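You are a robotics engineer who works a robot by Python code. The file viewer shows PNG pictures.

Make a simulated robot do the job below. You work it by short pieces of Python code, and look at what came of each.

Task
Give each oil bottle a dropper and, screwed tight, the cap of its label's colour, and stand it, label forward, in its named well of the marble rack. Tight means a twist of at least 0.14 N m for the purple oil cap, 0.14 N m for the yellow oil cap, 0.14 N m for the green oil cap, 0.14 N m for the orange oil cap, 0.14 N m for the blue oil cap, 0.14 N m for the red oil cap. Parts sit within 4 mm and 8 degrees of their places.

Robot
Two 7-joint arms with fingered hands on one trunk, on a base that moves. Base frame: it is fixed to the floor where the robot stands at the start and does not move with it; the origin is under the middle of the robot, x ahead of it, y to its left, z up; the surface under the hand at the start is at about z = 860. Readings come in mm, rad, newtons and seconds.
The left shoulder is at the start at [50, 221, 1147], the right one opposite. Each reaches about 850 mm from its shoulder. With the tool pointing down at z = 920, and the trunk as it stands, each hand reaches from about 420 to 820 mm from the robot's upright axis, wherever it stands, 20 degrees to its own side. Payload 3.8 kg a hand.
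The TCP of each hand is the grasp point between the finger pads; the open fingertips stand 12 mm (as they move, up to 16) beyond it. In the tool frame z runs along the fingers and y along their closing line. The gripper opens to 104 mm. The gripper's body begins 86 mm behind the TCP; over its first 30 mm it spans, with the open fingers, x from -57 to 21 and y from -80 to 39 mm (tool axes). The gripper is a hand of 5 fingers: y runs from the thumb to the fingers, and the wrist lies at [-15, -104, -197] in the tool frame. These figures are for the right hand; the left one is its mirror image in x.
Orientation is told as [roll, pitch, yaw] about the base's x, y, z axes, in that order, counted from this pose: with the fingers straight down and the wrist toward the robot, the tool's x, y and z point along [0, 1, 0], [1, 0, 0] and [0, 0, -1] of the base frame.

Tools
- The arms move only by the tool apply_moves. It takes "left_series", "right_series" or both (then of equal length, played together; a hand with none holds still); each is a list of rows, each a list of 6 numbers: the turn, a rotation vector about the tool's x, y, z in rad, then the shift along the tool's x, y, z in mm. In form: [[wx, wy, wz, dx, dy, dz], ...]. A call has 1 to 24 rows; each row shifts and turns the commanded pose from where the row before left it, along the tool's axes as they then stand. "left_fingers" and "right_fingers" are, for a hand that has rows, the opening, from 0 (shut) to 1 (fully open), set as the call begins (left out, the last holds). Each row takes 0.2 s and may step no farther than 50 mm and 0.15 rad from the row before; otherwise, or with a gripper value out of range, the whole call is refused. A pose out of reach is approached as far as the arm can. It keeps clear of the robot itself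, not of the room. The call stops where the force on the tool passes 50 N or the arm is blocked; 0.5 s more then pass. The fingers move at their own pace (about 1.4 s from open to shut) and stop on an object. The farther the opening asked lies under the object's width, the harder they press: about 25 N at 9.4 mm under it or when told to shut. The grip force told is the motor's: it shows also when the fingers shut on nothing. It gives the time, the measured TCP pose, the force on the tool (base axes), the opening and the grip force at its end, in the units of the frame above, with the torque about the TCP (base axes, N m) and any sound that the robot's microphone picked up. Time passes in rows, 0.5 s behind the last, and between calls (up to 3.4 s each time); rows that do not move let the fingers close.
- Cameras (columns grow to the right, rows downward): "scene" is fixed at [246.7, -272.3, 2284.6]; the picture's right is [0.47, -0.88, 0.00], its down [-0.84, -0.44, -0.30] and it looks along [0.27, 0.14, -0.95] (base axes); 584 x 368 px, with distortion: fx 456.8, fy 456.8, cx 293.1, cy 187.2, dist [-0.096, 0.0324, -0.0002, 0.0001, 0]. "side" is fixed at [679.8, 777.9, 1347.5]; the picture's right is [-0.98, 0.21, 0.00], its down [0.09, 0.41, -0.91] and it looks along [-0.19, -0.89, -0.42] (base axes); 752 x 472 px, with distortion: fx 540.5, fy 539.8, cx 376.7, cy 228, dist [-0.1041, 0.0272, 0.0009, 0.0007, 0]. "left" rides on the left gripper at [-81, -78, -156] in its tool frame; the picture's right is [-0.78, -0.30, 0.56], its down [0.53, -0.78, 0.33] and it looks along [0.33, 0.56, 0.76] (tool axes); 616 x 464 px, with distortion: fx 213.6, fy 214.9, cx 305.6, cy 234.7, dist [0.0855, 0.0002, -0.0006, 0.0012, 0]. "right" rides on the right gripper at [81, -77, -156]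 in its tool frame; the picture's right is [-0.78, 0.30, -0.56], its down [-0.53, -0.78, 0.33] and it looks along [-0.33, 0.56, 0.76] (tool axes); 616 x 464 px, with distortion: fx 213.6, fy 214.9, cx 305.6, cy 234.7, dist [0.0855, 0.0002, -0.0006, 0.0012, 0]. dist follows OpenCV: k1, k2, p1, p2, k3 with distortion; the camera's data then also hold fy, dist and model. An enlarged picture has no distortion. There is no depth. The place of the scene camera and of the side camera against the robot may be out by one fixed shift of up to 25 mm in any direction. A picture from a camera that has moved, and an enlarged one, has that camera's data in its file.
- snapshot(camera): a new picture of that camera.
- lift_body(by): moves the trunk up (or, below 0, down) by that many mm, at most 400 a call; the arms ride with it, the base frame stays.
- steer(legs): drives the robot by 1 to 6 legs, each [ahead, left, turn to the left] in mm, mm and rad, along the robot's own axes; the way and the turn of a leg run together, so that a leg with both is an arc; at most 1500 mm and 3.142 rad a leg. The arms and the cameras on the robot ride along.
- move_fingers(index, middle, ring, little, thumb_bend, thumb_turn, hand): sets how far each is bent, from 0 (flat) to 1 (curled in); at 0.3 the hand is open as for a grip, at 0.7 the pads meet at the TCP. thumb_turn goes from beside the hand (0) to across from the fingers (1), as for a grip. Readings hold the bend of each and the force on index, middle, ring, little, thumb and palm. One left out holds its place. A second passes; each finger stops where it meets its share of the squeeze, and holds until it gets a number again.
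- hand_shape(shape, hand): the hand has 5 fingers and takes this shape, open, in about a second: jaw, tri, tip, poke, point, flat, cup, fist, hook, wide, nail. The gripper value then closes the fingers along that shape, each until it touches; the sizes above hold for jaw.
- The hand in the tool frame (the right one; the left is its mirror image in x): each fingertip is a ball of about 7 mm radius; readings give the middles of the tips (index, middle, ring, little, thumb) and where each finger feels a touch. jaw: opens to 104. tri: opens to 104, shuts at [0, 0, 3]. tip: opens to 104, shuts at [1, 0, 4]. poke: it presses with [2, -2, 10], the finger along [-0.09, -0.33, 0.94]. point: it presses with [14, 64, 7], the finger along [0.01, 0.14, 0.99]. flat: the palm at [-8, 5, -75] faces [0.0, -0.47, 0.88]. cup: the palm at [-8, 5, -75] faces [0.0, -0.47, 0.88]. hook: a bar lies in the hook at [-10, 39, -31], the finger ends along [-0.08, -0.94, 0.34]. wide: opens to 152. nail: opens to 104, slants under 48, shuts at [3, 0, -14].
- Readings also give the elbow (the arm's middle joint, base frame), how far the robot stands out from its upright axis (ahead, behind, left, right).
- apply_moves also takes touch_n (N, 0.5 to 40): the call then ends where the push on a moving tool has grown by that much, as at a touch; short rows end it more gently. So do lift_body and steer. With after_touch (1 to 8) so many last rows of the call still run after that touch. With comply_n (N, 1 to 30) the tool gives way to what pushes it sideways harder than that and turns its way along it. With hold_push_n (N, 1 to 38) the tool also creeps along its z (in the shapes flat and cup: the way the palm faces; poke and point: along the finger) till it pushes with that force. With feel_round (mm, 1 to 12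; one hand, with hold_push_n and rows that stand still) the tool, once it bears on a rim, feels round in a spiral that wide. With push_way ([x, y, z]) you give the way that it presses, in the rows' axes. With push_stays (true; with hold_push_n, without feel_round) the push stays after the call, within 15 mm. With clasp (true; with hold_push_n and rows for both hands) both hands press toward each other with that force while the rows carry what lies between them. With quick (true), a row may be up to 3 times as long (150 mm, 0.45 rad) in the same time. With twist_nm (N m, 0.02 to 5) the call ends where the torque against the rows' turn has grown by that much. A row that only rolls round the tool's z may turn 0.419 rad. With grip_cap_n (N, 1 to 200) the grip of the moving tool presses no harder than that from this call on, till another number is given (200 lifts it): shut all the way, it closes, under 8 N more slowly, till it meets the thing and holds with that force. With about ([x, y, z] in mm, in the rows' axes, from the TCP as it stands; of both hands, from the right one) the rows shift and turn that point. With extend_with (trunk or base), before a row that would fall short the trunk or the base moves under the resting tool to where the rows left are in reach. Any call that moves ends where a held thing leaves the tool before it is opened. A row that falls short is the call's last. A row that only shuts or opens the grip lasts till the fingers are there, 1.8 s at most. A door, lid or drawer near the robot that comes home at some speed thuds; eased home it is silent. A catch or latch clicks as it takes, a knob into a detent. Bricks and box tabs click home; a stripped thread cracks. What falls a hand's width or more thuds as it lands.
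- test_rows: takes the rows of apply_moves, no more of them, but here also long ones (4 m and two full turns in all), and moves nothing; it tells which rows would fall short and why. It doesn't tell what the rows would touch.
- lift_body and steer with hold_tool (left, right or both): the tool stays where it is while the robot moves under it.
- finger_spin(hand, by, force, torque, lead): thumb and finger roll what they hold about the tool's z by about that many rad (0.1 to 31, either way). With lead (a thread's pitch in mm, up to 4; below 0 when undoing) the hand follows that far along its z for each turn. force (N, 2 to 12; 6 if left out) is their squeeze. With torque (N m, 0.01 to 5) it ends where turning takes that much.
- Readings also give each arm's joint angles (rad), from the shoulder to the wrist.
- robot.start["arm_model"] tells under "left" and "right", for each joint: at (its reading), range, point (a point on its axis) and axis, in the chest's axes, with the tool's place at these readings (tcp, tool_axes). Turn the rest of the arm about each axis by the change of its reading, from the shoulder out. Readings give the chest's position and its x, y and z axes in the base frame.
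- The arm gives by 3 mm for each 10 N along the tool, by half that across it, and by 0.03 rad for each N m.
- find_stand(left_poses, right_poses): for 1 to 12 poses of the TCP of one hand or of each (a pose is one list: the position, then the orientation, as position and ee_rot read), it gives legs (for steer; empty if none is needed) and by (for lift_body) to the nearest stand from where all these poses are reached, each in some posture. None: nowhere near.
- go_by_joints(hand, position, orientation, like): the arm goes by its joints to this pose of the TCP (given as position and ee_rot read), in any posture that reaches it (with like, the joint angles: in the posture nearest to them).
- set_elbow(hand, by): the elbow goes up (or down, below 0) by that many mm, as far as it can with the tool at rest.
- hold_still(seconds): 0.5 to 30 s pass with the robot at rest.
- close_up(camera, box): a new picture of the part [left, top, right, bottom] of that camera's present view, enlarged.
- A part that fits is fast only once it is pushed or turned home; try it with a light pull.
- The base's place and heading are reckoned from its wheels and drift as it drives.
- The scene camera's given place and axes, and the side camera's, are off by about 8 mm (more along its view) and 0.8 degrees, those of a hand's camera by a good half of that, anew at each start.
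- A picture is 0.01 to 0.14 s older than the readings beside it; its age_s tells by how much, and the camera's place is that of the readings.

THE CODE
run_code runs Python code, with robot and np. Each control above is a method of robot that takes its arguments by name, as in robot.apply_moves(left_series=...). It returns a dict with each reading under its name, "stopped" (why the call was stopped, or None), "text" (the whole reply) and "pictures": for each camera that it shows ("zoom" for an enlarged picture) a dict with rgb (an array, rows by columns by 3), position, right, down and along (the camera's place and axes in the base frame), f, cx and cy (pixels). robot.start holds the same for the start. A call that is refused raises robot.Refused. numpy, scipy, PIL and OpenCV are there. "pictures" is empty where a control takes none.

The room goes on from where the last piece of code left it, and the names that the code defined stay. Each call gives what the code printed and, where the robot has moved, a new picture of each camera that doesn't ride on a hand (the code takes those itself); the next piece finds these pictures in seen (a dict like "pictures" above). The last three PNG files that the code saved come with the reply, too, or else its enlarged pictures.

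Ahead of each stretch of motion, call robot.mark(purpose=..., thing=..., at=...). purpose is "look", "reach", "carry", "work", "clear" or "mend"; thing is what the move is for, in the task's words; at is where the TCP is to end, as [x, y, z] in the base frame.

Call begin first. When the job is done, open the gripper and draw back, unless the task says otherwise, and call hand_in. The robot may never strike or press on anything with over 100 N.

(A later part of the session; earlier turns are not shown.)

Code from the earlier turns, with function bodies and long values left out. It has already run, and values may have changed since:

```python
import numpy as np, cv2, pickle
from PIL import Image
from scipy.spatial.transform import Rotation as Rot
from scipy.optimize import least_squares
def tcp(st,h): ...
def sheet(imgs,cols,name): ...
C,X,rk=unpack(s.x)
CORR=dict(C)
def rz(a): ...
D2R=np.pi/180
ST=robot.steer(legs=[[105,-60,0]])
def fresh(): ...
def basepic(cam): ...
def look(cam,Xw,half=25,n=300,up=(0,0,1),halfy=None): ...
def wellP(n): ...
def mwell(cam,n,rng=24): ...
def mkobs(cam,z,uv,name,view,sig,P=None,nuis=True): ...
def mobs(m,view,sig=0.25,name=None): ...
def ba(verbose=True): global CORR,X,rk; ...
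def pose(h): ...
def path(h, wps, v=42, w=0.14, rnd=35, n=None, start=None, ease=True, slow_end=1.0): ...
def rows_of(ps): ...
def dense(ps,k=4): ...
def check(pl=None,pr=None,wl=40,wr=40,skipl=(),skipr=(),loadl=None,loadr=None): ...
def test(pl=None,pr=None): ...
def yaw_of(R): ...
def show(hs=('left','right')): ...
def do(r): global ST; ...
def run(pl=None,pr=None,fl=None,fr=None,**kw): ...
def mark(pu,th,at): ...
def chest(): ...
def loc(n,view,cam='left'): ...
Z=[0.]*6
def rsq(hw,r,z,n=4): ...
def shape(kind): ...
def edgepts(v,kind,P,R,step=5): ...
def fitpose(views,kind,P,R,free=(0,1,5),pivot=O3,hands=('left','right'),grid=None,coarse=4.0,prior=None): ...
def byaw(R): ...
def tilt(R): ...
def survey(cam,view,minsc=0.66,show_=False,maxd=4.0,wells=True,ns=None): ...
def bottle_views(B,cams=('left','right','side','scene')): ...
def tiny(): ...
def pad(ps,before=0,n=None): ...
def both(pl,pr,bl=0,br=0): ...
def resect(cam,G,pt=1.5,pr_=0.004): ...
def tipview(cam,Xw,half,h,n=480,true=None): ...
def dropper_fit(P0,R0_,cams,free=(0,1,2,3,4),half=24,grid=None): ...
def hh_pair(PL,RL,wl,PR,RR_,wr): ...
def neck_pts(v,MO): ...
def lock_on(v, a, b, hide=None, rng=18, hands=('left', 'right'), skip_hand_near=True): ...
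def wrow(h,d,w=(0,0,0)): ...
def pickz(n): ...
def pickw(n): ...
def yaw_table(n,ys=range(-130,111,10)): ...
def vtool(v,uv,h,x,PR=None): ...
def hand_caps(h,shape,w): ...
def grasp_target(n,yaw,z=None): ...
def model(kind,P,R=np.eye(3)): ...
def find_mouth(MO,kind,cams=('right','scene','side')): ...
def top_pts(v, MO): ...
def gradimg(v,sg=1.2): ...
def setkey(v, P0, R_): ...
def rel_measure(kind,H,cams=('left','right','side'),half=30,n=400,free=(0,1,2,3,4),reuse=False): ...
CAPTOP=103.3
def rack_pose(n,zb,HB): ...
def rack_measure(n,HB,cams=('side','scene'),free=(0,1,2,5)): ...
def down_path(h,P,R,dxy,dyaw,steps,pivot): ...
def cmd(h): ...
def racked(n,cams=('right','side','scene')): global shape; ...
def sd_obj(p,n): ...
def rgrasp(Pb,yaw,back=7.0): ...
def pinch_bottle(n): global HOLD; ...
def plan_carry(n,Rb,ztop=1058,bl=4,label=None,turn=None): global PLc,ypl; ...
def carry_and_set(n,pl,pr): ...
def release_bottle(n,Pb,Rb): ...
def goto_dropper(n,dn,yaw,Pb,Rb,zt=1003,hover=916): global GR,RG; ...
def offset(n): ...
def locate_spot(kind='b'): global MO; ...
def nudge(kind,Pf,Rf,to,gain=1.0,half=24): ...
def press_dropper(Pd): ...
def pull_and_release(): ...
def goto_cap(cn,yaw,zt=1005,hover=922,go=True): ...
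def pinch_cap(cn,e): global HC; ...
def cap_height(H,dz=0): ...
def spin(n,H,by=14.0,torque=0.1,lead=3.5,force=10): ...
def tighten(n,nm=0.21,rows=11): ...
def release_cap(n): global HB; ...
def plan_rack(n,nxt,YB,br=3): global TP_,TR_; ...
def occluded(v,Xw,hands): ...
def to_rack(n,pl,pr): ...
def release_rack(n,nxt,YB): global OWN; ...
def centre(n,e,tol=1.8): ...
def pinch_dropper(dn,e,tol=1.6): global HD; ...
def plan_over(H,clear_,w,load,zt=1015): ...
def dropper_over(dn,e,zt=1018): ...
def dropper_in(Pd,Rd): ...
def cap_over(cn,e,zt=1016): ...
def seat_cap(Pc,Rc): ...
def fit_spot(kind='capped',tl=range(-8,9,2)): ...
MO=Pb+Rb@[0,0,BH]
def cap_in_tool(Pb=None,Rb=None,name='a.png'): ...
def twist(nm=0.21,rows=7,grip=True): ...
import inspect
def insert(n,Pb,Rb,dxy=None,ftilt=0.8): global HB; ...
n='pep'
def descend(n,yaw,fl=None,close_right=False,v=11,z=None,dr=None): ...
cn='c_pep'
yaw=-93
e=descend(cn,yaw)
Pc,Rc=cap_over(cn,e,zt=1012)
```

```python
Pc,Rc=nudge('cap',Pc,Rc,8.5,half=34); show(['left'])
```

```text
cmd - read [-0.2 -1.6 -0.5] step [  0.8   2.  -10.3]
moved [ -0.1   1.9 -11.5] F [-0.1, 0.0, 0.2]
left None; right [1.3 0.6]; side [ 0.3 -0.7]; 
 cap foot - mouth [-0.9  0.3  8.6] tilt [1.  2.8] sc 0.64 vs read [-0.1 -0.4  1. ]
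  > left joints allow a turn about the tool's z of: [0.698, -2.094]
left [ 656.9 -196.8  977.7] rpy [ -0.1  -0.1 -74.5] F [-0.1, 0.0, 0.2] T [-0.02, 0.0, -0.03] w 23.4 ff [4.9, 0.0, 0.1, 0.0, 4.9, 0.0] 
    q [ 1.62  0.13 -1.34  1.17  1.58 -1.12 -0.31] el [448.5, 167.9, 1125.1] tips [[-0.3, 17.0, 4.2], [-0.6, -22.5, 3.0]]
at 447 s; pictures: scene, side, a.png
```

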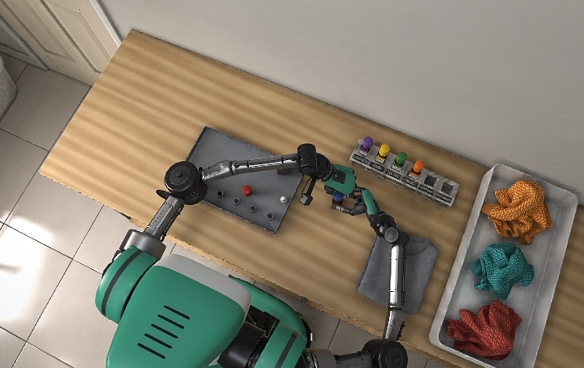

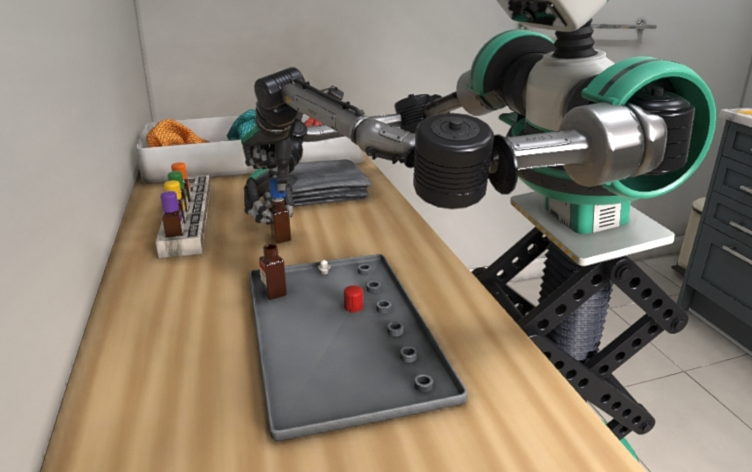

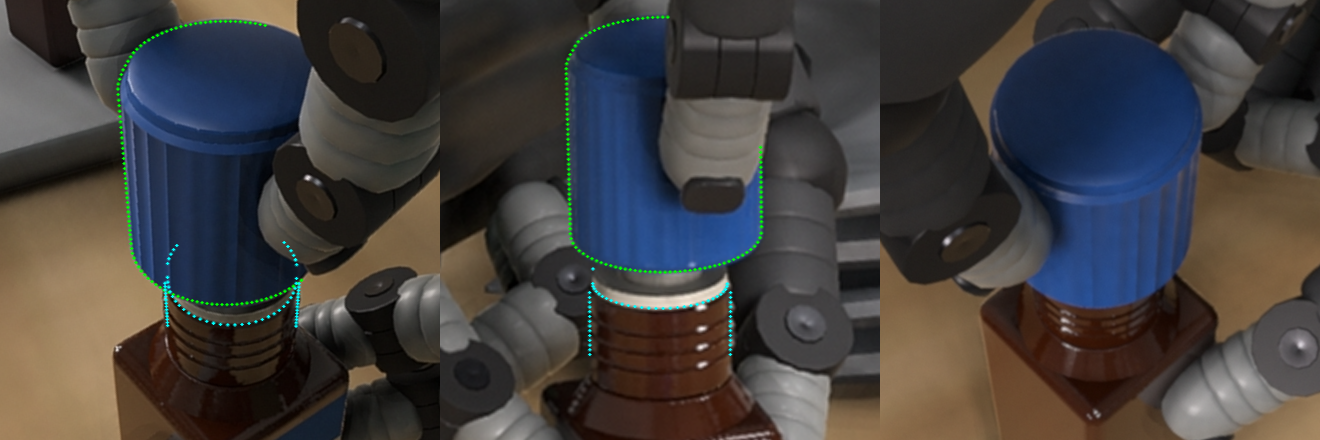

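```python
Pc=np.r_[MO[:2]+[-0.7,0.8],Pc[2]]; Rc=np.eye(3)
H=seat_cap(Pc,Rc); P1=cap_height(H)
```

```text
cmd - read [ 0.4 -1.2  1. ] [ 0.5 -0.4]
STOPPED: stopped in row 7 (left hand): the force on the tool changed by as much as was asked; the commanded pose now lies on the row's line, as far along as the tool got
  > left joints allow a turn about the tool's z of: [0.698, -2.094]
  > stopped in row 7 (left hand): the force on the tool changed by as much as was asked; the commanded pose now lies on the row's line, as far along as the tool got
left [ 658.  -198.2  965.1] rpy [ -0.1  -0.1 -74.5] F [-0.1, 0.9, 2.9] T [0.01, -0.04, 0.01] w 20.9 ff [6.5, 0.0, 0.0, 0.0, 7.3, 0.0] 
    q [ 1.6   0.12 -1.34  1.17  1.57 -1.1  -0.32] el [448.4, 167.0, 1118.4] tips [[-1.2, 16.7, 5.3], [-1.0, -20.8, 3.0]]
moved [  1.1  -1.4 -12.6] foot over mouth -4.020714024505082
cap foot - mouth [-0.5 -1.  -5.3] [1.  3.6] 0.65
at 449 s; pictures: scene, side, a.png
```

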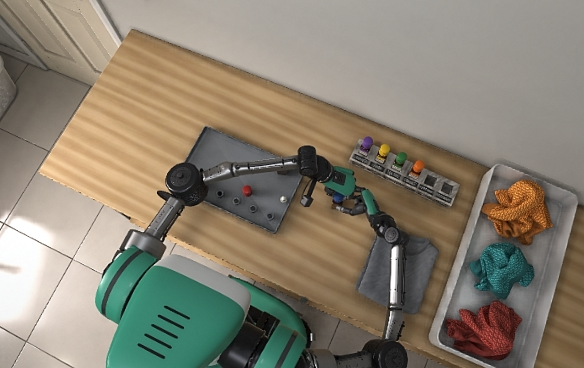

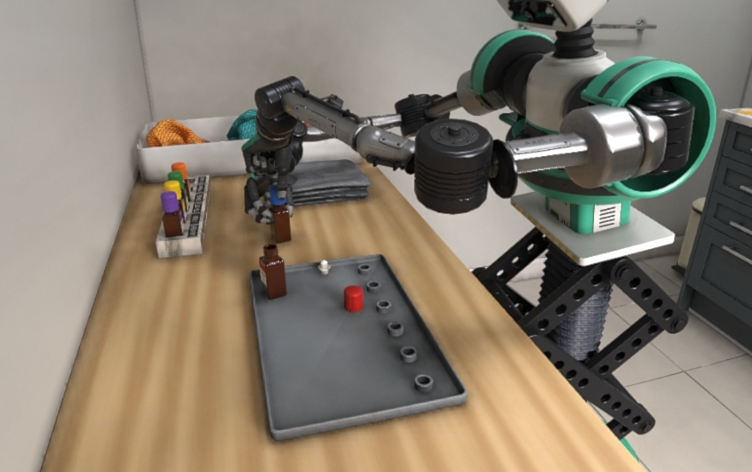

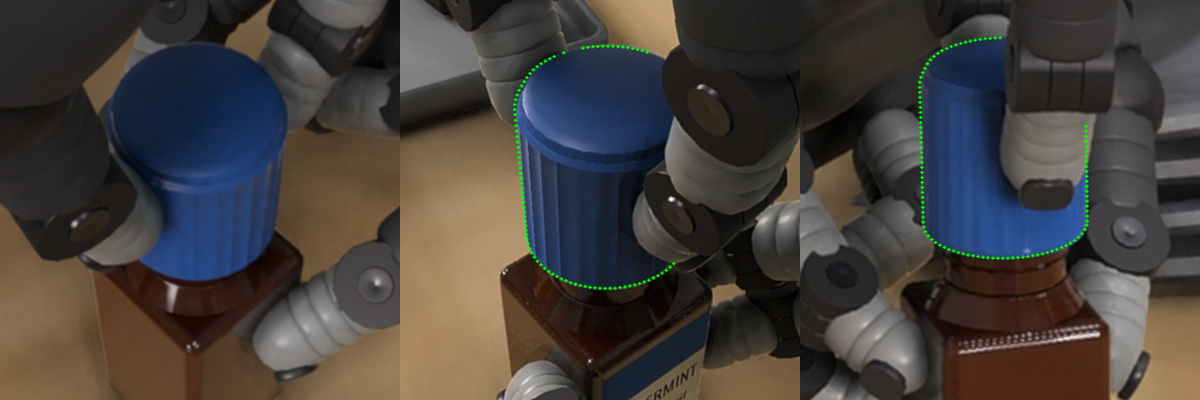

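```python
PL,RL_=pose('left'); C0=np.r_[MO[:2],MO[2]-5.0]; v2=look('left',C0+[0,0,15],28,480); setkey(v2,C0,np.eye(3))
P2,R2,sc2,ims2=fitpose([v2],'cap',C0,np.eye(3),free=(0,1),pivot=np.array([0,0,22.]),grid=[[-2,-1,0,1,2]]*2,coarse=3)
print('cap in tool',(RL_.T@(P2+[0,0,22]-PL)).round(1),(RL_.T@(C0+[0,0,22]-PL)).round(1),sc2); print([l for l in ST['text'].split('\n') if 'left_touch' in l or 'left_fingertips' in l]); sheet(ims2,1,'a.png')
```

```text
cap in tool [ 2.5 -2.5  1.6] [ 1.1 -2.9  1.6] 0.6579057080581182
['left_fingertips: [[-1.2, 16.7, 5.3], [8.1, -2.7, -58.8], [25.1, -5.2, -65.0], [36.3, -6.3, -69.6], [-1.0, -20.8, 3.0]]', 'left_touch: [[-0.9, 13.0, 4.6], -, -, -, [0.9, -16.4, 3.4]]']
at 449 s; pictures: a.png
```

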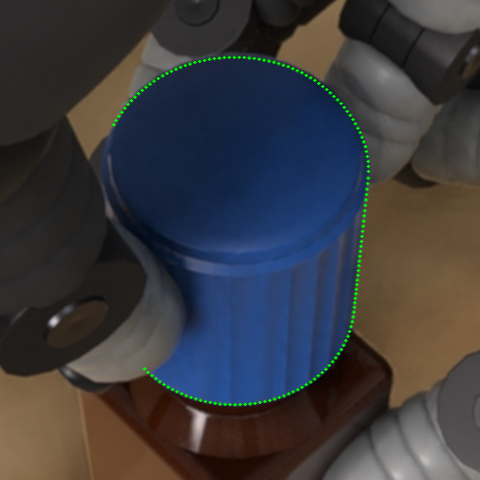

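```python
mark('work','blue oil cap',pose('left')[0]+[3,2,-7])
c_=RL_.T@(cmd('left')[0]-PL); print(c_)
run([Z,[0,0,0,3.0-0.5*c_[0],-1.3-0.5*c_[1],-0.5*c_[2]],Z],fl=0.35); show(['left'])
PL,RL_=pose('left'); v2=look('left',C0+[0,0,15],28,480); setkey(v2,C0,np.eye(3))
P2,R2,sc2,ims2=fitpose([v2],'cap',C0,np.eye(3),free=(0,1),pivot=np.array([0,0,22.]),grid=[[-2,-1,0,1,2]]*2,coarse=3)
print('cap in tool',(RL_.T@(P2+[0,0,22]-PL)).round(1),sc2); H=(RL_.T@(C0-PL),RL_.T); P1=cap_height(H)
```

```text
[-0.057  0.159  1.1  ]
  > left joints allow a turn about the tool's z of: [0.698, -2.094]
left [ 661.5 -196.   963.9] rpy [ -0.1  -0.1 -74.5] F [0.2, 0.0, 0.2] T [-0.01, -0.01, 0.02] w 38.1 ff [0.1, 0.0, 0.0, 0.0, 0.0, 0.1] 
    q [ 1.6   0.12 -1.34  1.16  1.57 -1.1  -0.33] el [448.4, 167.0, 1118.4] tips [[-0.3, 25.8, 3.8], [-1.9, -26.2, 2.7]]
cap in tool [-3.  -2.1  0.4] 0.604789612990073
cap foot - mouth [-0.3 -0.3 -5.5] [1.3 3.5] 0.66
at 451 s; pictures: scene, side, a.png
```

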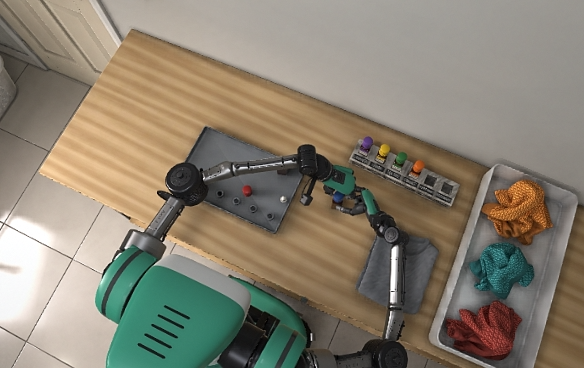

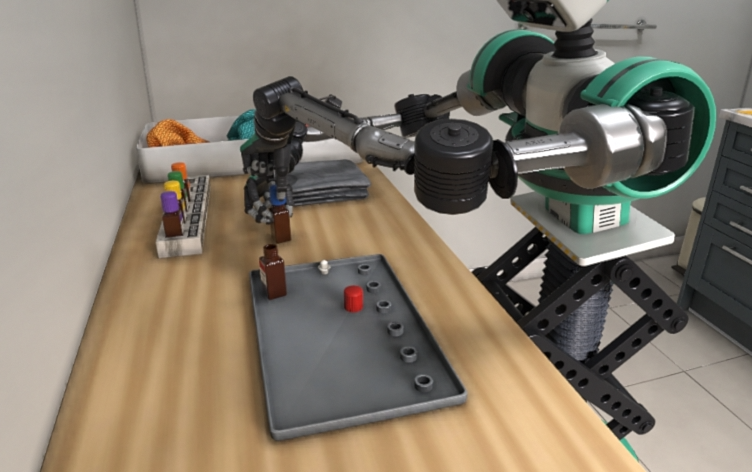

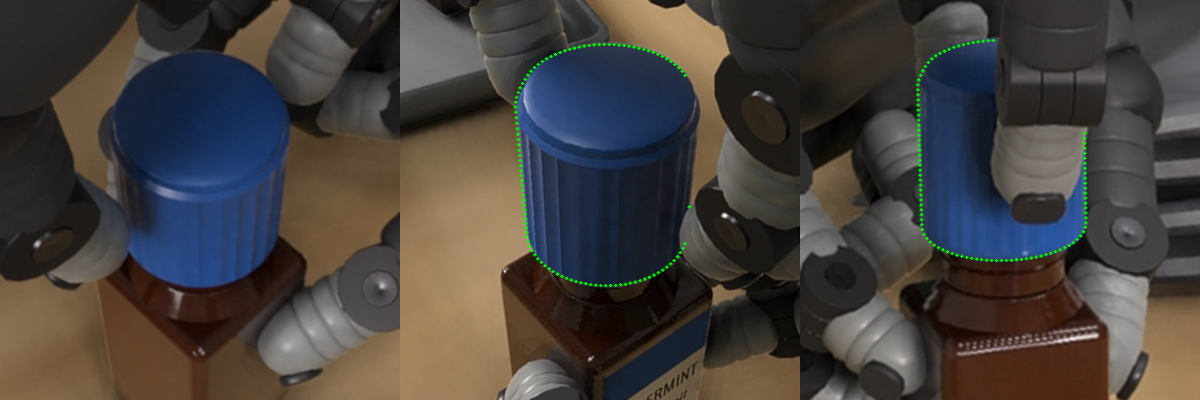

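```python
P1=spin(n,H,lead=3.8)
o=cap_in_tool(name='b.png'); print(cmd('left')[0]-pose('left')[0])
```

```text
STOPPED: the twist at the wrist rose to the torque asked for
  > fingers rolled: 11.222
  > strokes: 17
  > stopped: the twist at the wrist rose to the torque asked for
left [ 662.3 -196.2  957.9] rpy [ -0.1  -0.1 -74.5] F [0.0, 0.9, -0.7] T [0.01, -0.02, 0.01] w 25.7 ff [0.0, 0.0, 0.1, 0.1, 0.1, 0.0] 
    q [ 1.58  0.12 -1.34  1.15  1.57 -1.09 -0.33] el [447.5, 167.3, 1118.7] tips [[-8.3, 18.3, 3.9], [9.7, -23.2, 2.9]]
right [ 662.4 -203.4  911.2] rpy [56.1  0.3 16. ] F [0.4, 0.0, 0.2] T [0.04, -0.05, 0.01] w 21.6 ff [10.3, 10.1, 0.0, 0.0, 20.1, 0.0] 
    q [ 0.87  0.93 -0.79  1.53  2.   -0.84  0.12] el [299.5, -502.2, 1017.0] tips [[7.3, 16.7, 3.5], [-10.0, 16.8, 3.3], [0.8, -24.0, 3.0]]
[ 0.8 -0.2 -6. ] 36.299999999999955
cap foot - mouth [  0.3  -0.2 -12.4] [2.  4.2] 0.6
cap in tool: bottle fit [-2.2  1.   2.8] cap fit [-2.5  0.4  2.8] free depth [-3.2 -0.3  1.3]
[-2.311 -0.426 -0.978]
at 487 s; pictures: scene, side, a.png, b.png
```

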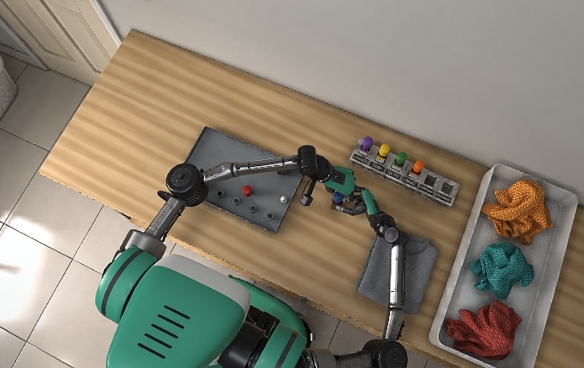

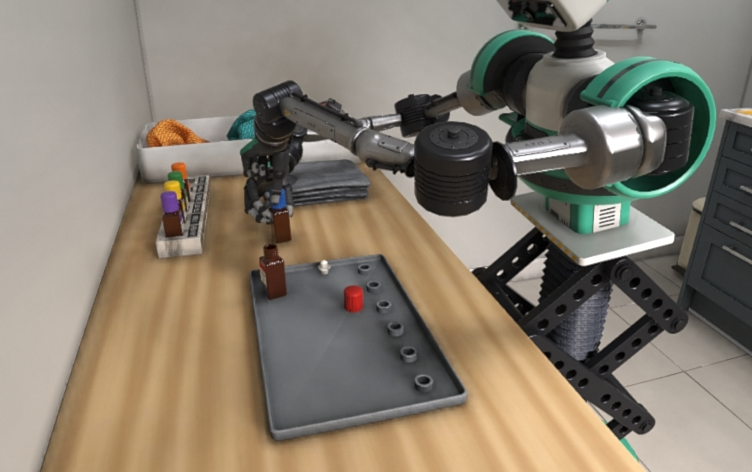

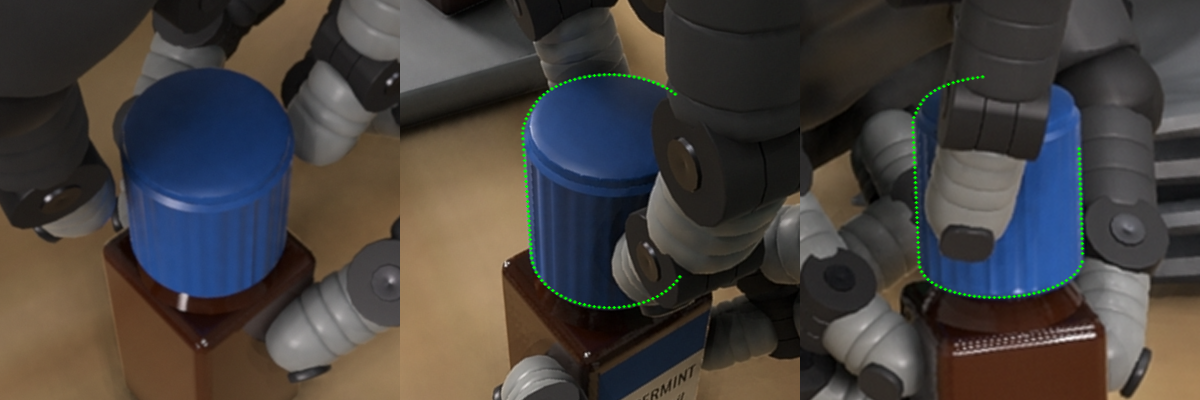

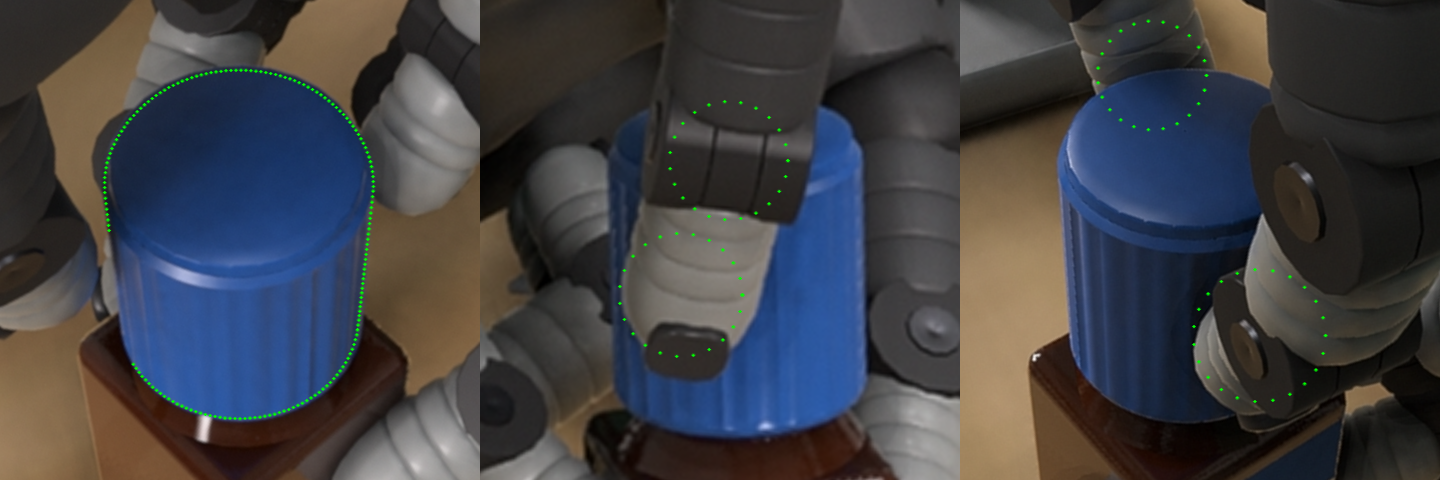

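```python
mark('work','blue oil cap',pose('left')[0]-[1,0,1])
run([[0,0,0,-0.3,0.6,0],Z],fl=0.36); show(['left'])
Pb,Rb=fit_spot(tl=range(-4,5,2)); Image.open('a.png').save('b.png')
o=cap_in_tool(); print(cmd('left')[0]-pose('left')[0])
```

```text
> left joints allow a turn about the tool's z of: [0.524, -2.094]
left [ 658.8 -197.4  958.1] rpy [ -0.1  -0.1 -74.5] F [0.6, -0.5, 0.9] T [0.02, 0.0, 0.0] w 34.9 ff [0.0, 0.1, 0.0, 0.0, 0.1, 0.0] 
    q [ 1.58  0.12 -1.34  1.15  1.57 -1.09 -0.33] el [447.0, 168.2, 1117.1] tips [[0.4, 25.3, 3.4], [1.1, -27.0, 2.6]]
[ 656.756 -197.508  861.   ] -75.82922132424453 [1.7 1.8] 0.5351379441815711
cap in tool: bottle fit [ 1.3 -2.6  3. ] cap fit [ 1.2 -2.9  3. ] free depth [ 1.3 -2.8  3.3]
[ 1.708  0.336 -0.378]
at 488 s; pictures: scene, side, b.png, a.png
```

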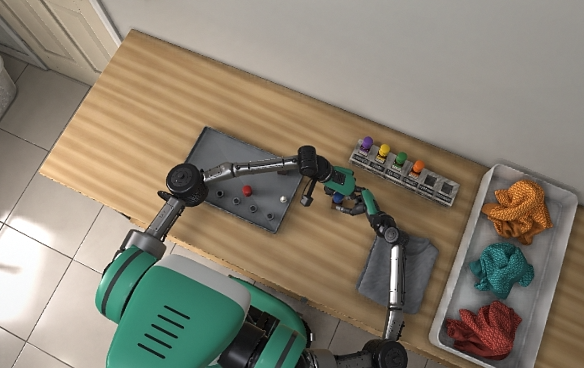

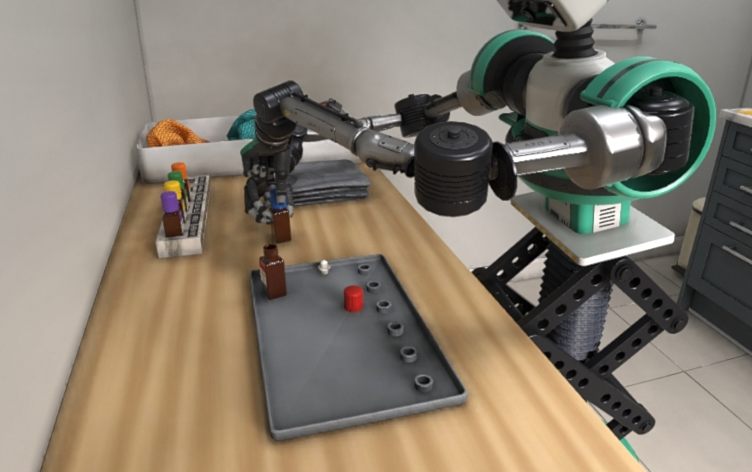

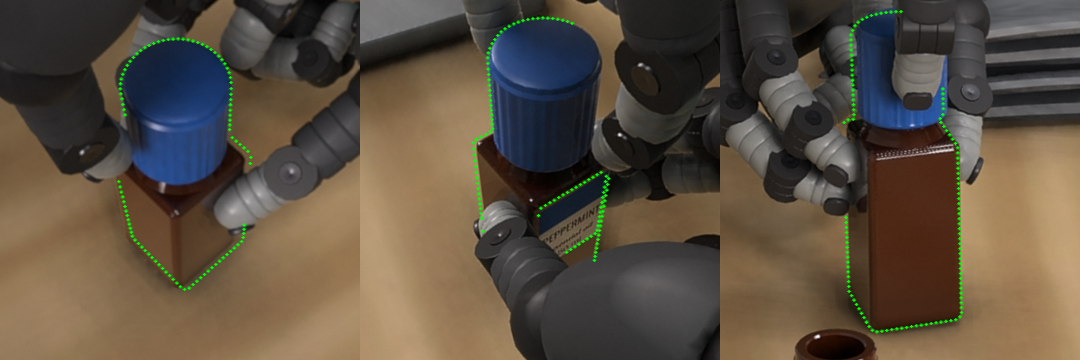

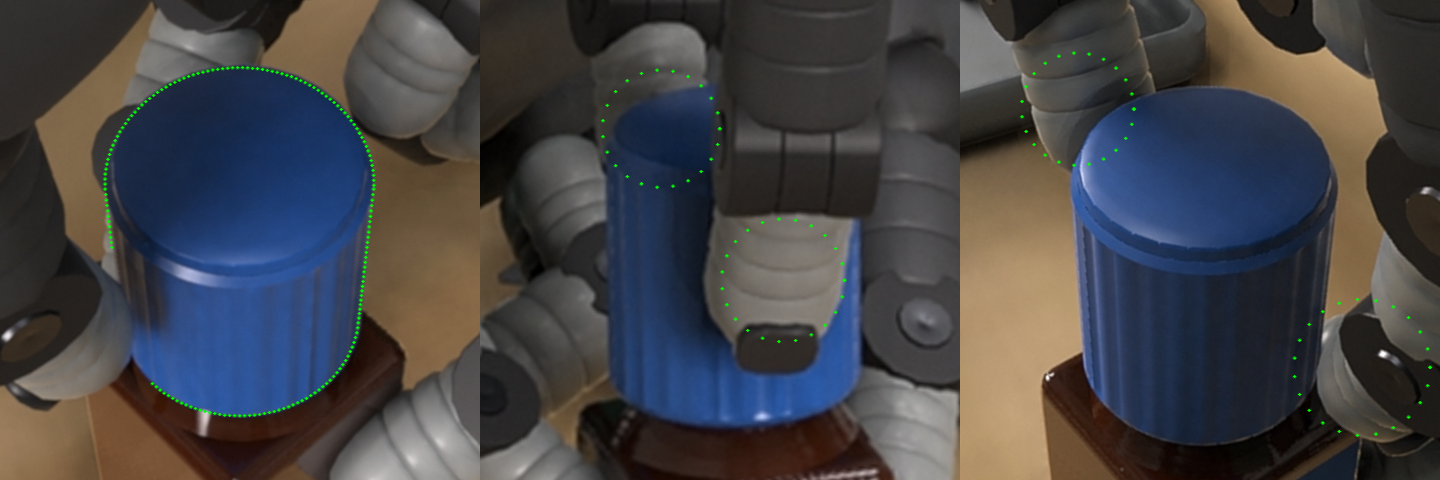

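```python
s=robot.snapshot(camera='left'); print([k for k in s.keys()]); p=s['pictures']['left']; print({k:v for k,v in p.items() if k!='rgb'})
PL,RL_=pose('left'); print('mount by last reading',RL_.T@(np.array(p['position'])-PL))
print(s['text'][:900])
tiny()
```

```text
['stopped', 'text', 'taken', 'pictures']
{'position': array([ 562.1, -143.7, 1112. ]), 'right': array([-0.826,  0.076, -0.558]), 'down': array([ 0.308,  0.891, -0.334]), 'along': array([ 0.472, -0.448, -0.759]), 'f': 213.6, 'cx': 305.6, 'cy': 234.7, 'fy': 214.9, 'dist': array([ 0.086,  0.   , -0.001,  0.001,  0.   ]), 'model': 'radial', 'age_s': 0.132}
mount by last reading [ -78.965  -77.456 -153.899]
taken
at 488 s; pictures: t.png
```

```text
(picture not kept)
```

```python
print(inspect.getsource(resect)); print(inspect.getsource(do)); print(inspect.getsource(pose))
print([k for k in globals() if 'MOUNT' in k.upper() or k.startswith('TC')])
print(robot.test_rows(left_series=[Z])['text']); tiny()
```

```text
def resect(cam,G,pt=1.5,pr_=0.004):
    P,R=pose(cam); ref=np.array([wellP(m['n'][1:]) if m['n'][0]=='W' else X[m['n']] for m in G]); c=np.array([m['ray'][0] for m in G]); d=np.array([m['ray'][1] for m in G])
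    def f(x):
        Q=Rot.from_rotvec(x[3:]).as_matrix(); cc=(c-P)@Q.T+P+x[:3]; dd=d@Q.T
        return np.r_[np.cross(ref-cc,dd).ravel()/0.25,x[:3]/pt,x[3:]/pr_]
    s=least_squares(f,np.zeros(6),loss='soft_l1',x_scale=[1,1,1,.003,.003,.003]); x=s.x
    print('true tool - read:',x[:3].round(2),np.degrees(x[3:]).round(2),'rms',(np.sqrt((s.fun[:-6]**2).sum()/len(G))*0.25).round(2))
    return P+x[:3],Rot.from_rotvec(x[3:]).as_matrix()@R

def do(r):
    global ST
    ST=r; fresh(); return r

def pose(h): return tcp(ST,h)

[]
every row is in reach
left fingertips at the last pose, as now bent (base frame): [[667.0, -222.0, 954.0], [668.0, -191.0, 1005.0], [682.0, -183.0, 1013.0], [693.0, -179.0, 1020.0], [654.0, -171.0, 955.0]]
at 488 s; pictures: scene, side, t.png
```

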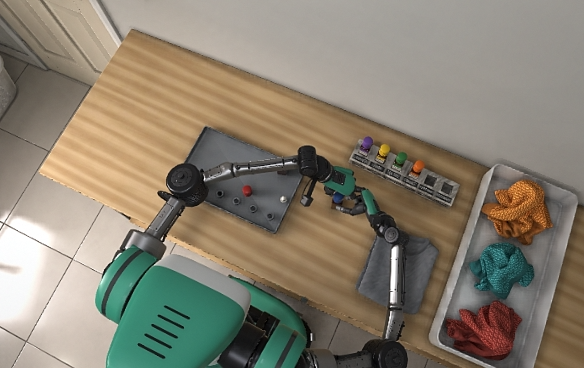

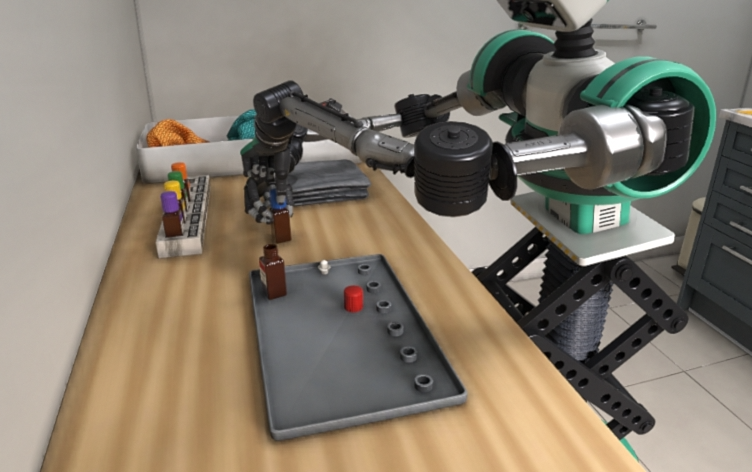

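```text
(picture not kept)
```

```python
for h in ('left','right'):
    for i in range(2):
        p=robot.snapshot(camera=h)['pictures'][h]; P,R=pose(h); print(h,p['position'],(R.T@(np.array(p['position'])-P)).round(1),(np.array([p['right'],p['down'],p['along']])@R).round(3).tolist())
z=robot.close_up(camera='left',box=[200,150,400,300])['pictures']['zoom']; print(z['position'])
st=robot.start
for h in ('left','right'):
    if h in st.get('pictures',{}):
        p=st['pictures'][h]; P,R=tcp(st,h); print('start',h,(R.T@(np.array(p['position'])-P)).round(1),(np.array([p['right'],p['down'],p['along']])@R).round(3).tolist())
print(CORR); tiny()
```

```text
left [ 562.1 -143.7 1112. ] [ -79.   -77.5 -153.9] [[-0.775, -0.295, 0.559], [0.535, -0.776, 0.333], [0.335, 0.557, 0.76]]
left [ 562.1 -143.7 1112. ] [ -79.   -77.5 -153.9] [[-0.775, -0.295, 0.559], [0.535, -0.776, 0.333], [0.335, 0.557, 0.76]]
right [ 613.6 -305.2 1066.1] [  81.1  -75.6 -156.1] [[-0.776, 0.295, -0.558], [-0.535, -0.776, 0.333], [-0.335, 0.557, 0.76]]
right [ 613.6 -305.2 1066.1] [  81.1  -75.6 -156.1] [[-0.776, 0.295, -0.558], [-0.535, -0.776, 0.333], [-0.335, 0.557, 0.76]]
[ 562.1 -143.7 1112. ]
start left [ -82.1  -77.3 -155.3] [[-0.775, -0.296, 0.558], [0.535, -0.777, 0.331], [0.336, 0.555, 0.761]]
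start right [  81.5  -78.2 -156.8] [[-0.778, 0.296, -0.555], [-0.534, -0.777, 0.334], [-0.332, 0.556, 0.762]]
{'scene': array([-0.   , -0.014,  0.002,  6.381, -4.394,  7.758]), 'side': array([-0.007,  0.003, -0.001,  1.829,  8.645,  9.736]), 'left': array([ 0.006, -0.   ,  0.002,  0.183,  0.785,  2.717]), 'right': array([-0.004, -0.004, -0.004, -2.35 ,  0.386,  8.583])}
at 488 s; pictures: t.png
```

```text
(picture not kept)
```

```python
MNT=dict(left=np.array([-81,-77.5,-156.]),right=np.array([81,-77.5,-156.]))
def posec(h):
    P,R=pose(h); return np.array(basepic(h)['position'],float)-R@MNT[h],R
print(pose('left')[0],posec('left')[0],cmd('left')[0])
twist(rows=7)
```

```text
[ 658.8 -197.4  958.1] [ 660.771 -196.9    955.997] [ 660.508 -197.064  957.722]
before [-0.4, 0.8, -0.3] [-0.02, 0.02, 0.03] [0.02, -0.01, 0.02] 22.2 [12.5, 0.0, 0.1, 0.0, 13.6, 0.0] [0.2, 17.8, 3.5] [0.1, -20.4, 2.7]
STOPPED: stopped in row 7 (left hand): the torque grew by the amount asked; the commanded pose is now the measured one
  > left joints allow a turn about the tool's z of: [0.349, -2.269]
  > stopped in row 7 (left hand): the torque grew by the amount asked; the commanded pose is now the measured one
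left [ 661.1 -197.5  957.8] rpy [  0.   -0.1 -89. ] F [1.4, 0.2, -0.7] T [0.03, 0.0, 0.17] w 20.6 ff [24.3, 0.1, 0.0, 0.1, 22.5, 0.1] 
    q [ 1.57  0.03 -1.27  0.97  1.69 -1.22 -0.7 ] el [447.8, 144.2, 1113.4] tips [[0.2, 17.8, 3.5], [-3.3, -17.6, 2.3]]
right [ 663.  -203.1  913.6] rpy [56.1  0.2 15.5] F [-1.8, -1.0, 0.7] T [0.02, -0.06, -0.17] w 21.0 ff [8.9, 9.9, 0.1, 0.1, 20.5, 0.0] 
    q [ 0.86  0.94 -0.79  1.54  2.   -0.83  0.13] el [299.2, -503.9, 1017.3] tips [[8.8, 15.5, 4.3], [-8.8, 15.6, 3.3], [-0.3, -25.2, 2.4]]
turned -14.553127996322914 asked 0.205
at 492 s; pictures: scene, side, a.png
```

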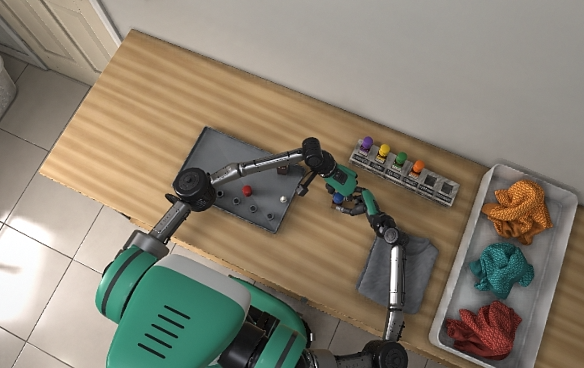

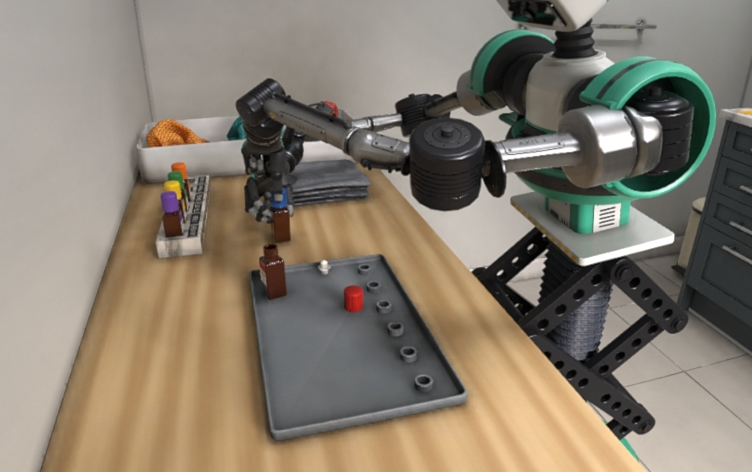

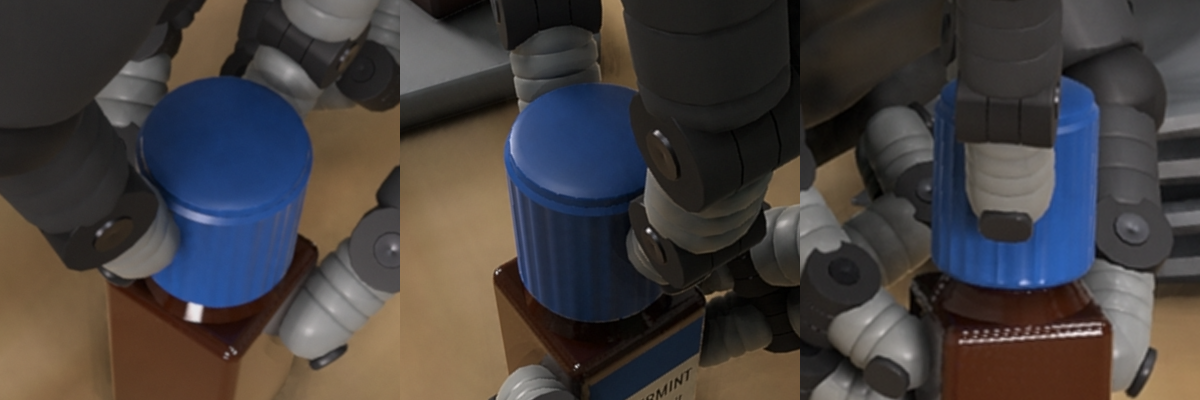

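```python
def cap_in_tool(Pb=None,Rb=None,name='a.png'):
    PL,RL_=posec('left'); PR,RR_=pose('right')
    if Pb is None: Pb,Rb=np.r_[MO[:2],860.8],rz((yaw_of(RR_)-90)*D2R)
    v=look('left',Pb+[0,0,62],50,480)
    P1,R1,sc,ims=fitpose([v],'capped',Pb,Rb,free=(0,1,5),pivot=np.array([0,0,90.]),grid=[range(-4,5,1),range(-4,5,1),range(-4,5,2)])
    C0=P1+R1@[0,0,CAPTOP-31]; v2=look('left',C0+[0,0,15],28,480); setkey(v2,C0,np.eye(3))
    P2,R2,sc2,ims2=fitpose([v2],'cap',C0,np.eye(3),free=(0,1),pivot=np.array([0,0,22.]),grid=[[-2,-1,0,1,2]]*2,coarse=3)
    P3,R3,sc3,_=fitpose([v2],'cap',P2,np.eye(3),free=(0,1,2),pivot=np.array([0,0,22.]),coarse=2)
    o=[RL_.T@(p+[0,0,22]-PL) for p in (C0,P2,P3)]; print('cap in tool: bottle fit',o[0].round(1),'cap fit',o[1].round(1),'free depth',o[2].round(1))
    sheet(ims2+[tipview('side',C0+[0,0,18],28,'left',480),tipview('right',C0+[0,0,18],28,'left',480)],3,name); return o[1]
Pb,Rb=fit_spot(tl=range(-6,7,2)); Image.open('a.png').save('b.png')
o=cap_in_tool(Pb,Rb); print([l for l in ST['text'].split('\n') if 'touch' in l or 'fingertips' in l or 'torque' in l])
```

```text
[ 658.417 -195.413  862.271] -81.01036046882498 [-1.7 -1.6] 0.587272920815272
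cap in tool: bottle fit [-3.4 -0.5  1.7] cap fit [-4.2 -0.4  1.7] free depth [-4.4 -0.7  1.2]
['left_wrist_torque: [0.03, 0.0, 0.17]', 'left_fingertips: [[0.2, 17.8, 3.5], [8.4, -2.3, -59.0], [26.0, -3.4, -64.9], [37.7, -4.8, -70.1], [-3.3, -17.6, 2.3]]', 'left_touch: [[-2.4, 13.2, 4.0], -, -, -, [-4.3, -14.1, 2.9]]', 'right_wrist_torque: [0.02, -0.06, -0.17]', 'right_fingertips: [[8.8, 15.5, 4.3], [-8.8, 15.6, 3.3], [-24.4, -5.2, -65.1], [-36.2, -5.0, -70.6], [-0.3, -25.2, 2.4]]', 'right_touch: [[9.4, 12.4, 4.5], [-8.0, 12.3, 4.1], -, -, [-0.1, -20.4, 2.9]]', 'stopped in row 7 (left hand): the torque grew by the amount asked; the commanded pose is now the measured one']
at 492 s; pictures: b.png, a.png
```

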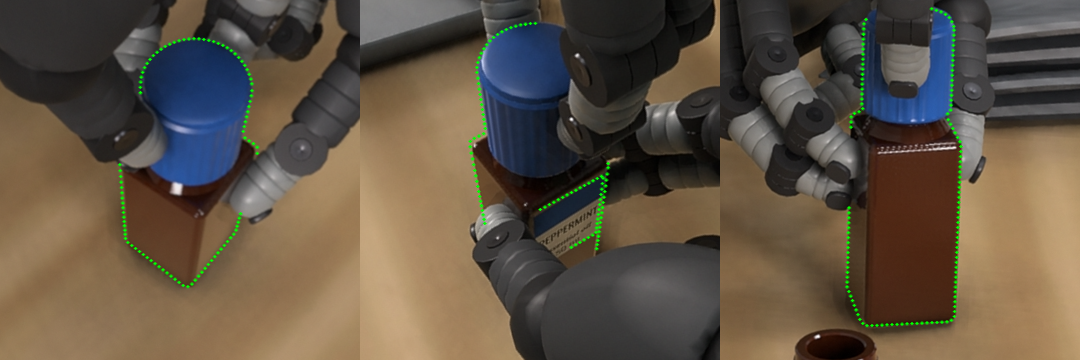

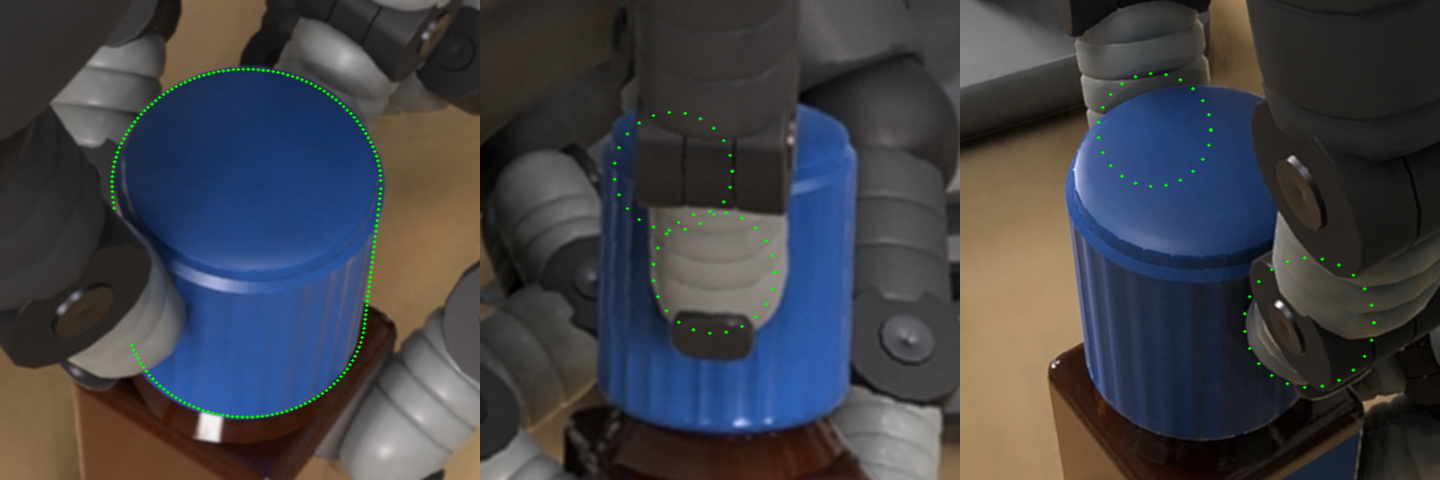

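```python
run([[0,0,0.028,0.2,0,0],[0,0,0.028,0.2,0,0],Z,Z],twist_nm=0.08); show()
print([l for l in ST['text'].split('\n') if 'touch' in l or 'mean' in l or 'torque' in l])
sheet([look(c,MO+[0,0,0],36,400)['rgb'] for c in ('left','right','side')],3,'a.png')
```

```text
> left joints allow a turn about the tool's z of: [0.349, -2.443]
left [ 661.6 -197.7  957.9] rpy [  0.1   0.  -92.4] F [2.2, 0.2, 0.3] T [-0.03, 0.01, 0.28] w 20.2 ff [25.2, 0.0, 0.1, 0.0, 22.5, 0.0] 
    q [ 1.57  0.01 -1.25  0.92  1.71 -1.25 -0.79] el [449.0, 136.6, 1115.5] tips [[-1.2, 18.5, 3.9], [0.5, -17.7, 3.2]]
right [ 663.  -202.9  913.8] rpy [56.1  0.1 15.4] F [-2.5, -0.3, 0.8] T [-0.01, -0.12, -0.25] w 20.9 ff [9.0, 9.5, 0.0, 0.1, 21.3, 0.0] 
    q [ 0.86  0.94 -0.79  1.54  2.   -0.83  0.13] el [295.5, -503.9, 1015.2] tips [[8.8, 15.5, 4.3], [-10.7, 15.9, 3.1], [1.2, -25.6, 3.3]]
['left_mean force: [1.94, 0.56, 0.11]', 'left_wrist_torque: [-0.03, 0.01, 0.28]', 'left_touch: [[-2.3, 13.9, 3.4], -, -, -, [-1.2, -13.3, 3.7]]', 'right_mean force: [-2.02, -0.84, -0.12]', 'right_wrist_torque: [-0.01, -0.12, -0.25]', 'right_touch: [[9.0, 11.8, 4.1], [-9.1, 11.2, 4.0], -, -, [1.6, -20.8, 2.8]]']
at 493 s; pictures: scene, side, a.png
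```

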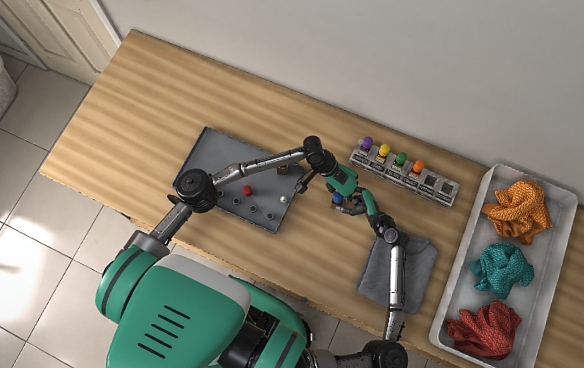

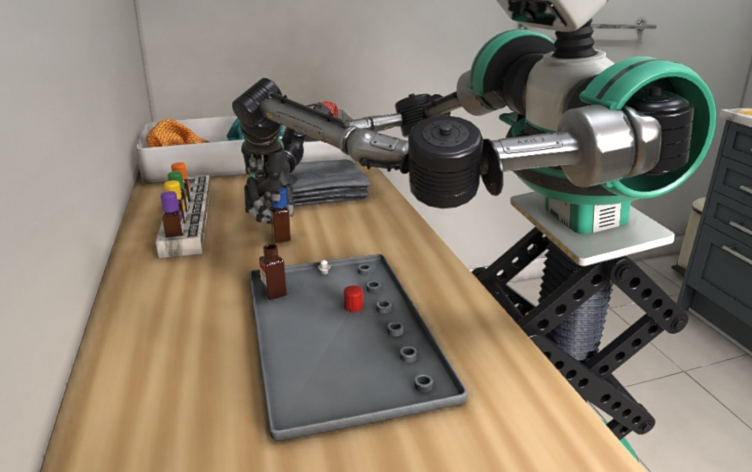

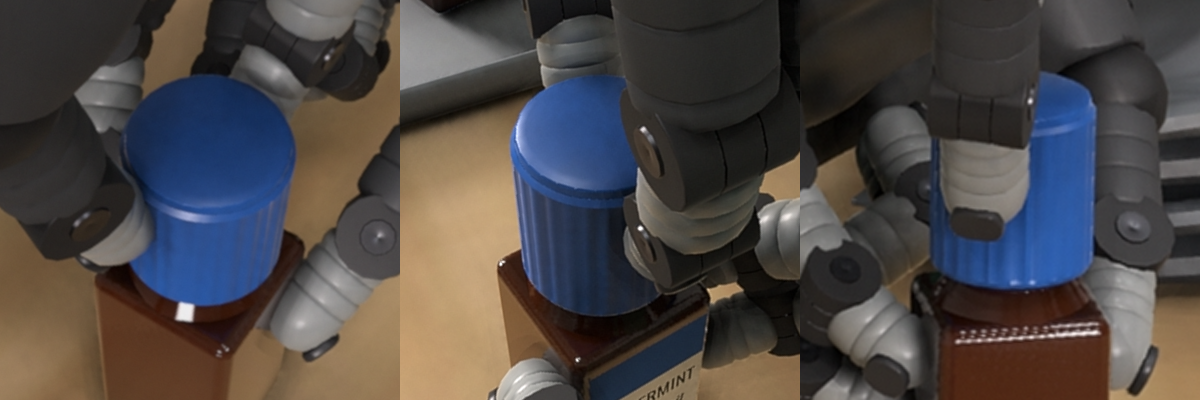

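```python
assert 'heard' not in ST['text']
def resect(cam,G,pt=1.5,pr_=0.004):
    P,R=posec(cam); ref=np.array([wellP(m['n'][1:]) if m['n'][0]=='W' else X[m['n']] for m in G]); c=np.array([m['ray'][0] for m in G]); d=np.array([m['ray'][1] for m in G])
    def f(x):
        Q=Rot.from_rotvec(x[3:]).as_matrix(); cc=(c-P)@Q.T+P+x[:3]; dd=d@Q.T
        return np.r_[np.cross(ref-cc,dd).ravel()/0.25,x[:3]/pt,x[3:]/pr_]
    s=least_squares(f,np.zeros(6),loss='soft_l1',x_scale=[1,1,1,.003,.003,.003]); x=s.x
    print('true tool - by camera:',x[:3].round(2),'- read',(P+x[:3]-pose(cam)[0]).round(2),'- cmd',(P+x[:3]-cmd(cam)[0]).round(2),np.degrees(x[3:]).round(2),'rms',(np.sqrt((s.fun[:-6]**2).sum()/len(G))*0.25).round(2))
    return P+x[:3],Rot.from_rotvec(x[3:]).as_matrix()@R
release_cap(n)
yaw_table('ros',range(-20,61,10))
YB=18
pl,pr=plan_rack(n,'ros',YB)
```

```text
[ 657.    -195.393  861.409] -76.48942556954188 [ 0.9 -0.9] 0.5824258265585619
[-38.327  -3.739  36.385] [[8.4, 16.8, 4.5], [-8.7, 17.3, 5.5], [-24.4, -5.2, -65.1], [-36.2, -5.0, -70.6], [0.8, -24.2, 2.7]]
ros -20:58 -10:58 0:58 10:58 20:58 30:58 40:58 50:59 60:59
rack pose [ 853.315 -434.502  953.21 ] [ 55.003  -0.4   -86.684]
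{'left': (19.7, 'ros', 18.0), 'right': (12.5, 'in_ora', 19.0), 'right load': (7.0, 'rack', 19.0), 'hands': (15.5, 0.0), 'rows': 20}
every row is in reach
thumb room going in [np.float64(12.5), np.float64(12.5), np.float64(8.7), np.float64(6.2)] rack 10.9
at 495 s; pictures: scene, side, a.png
```

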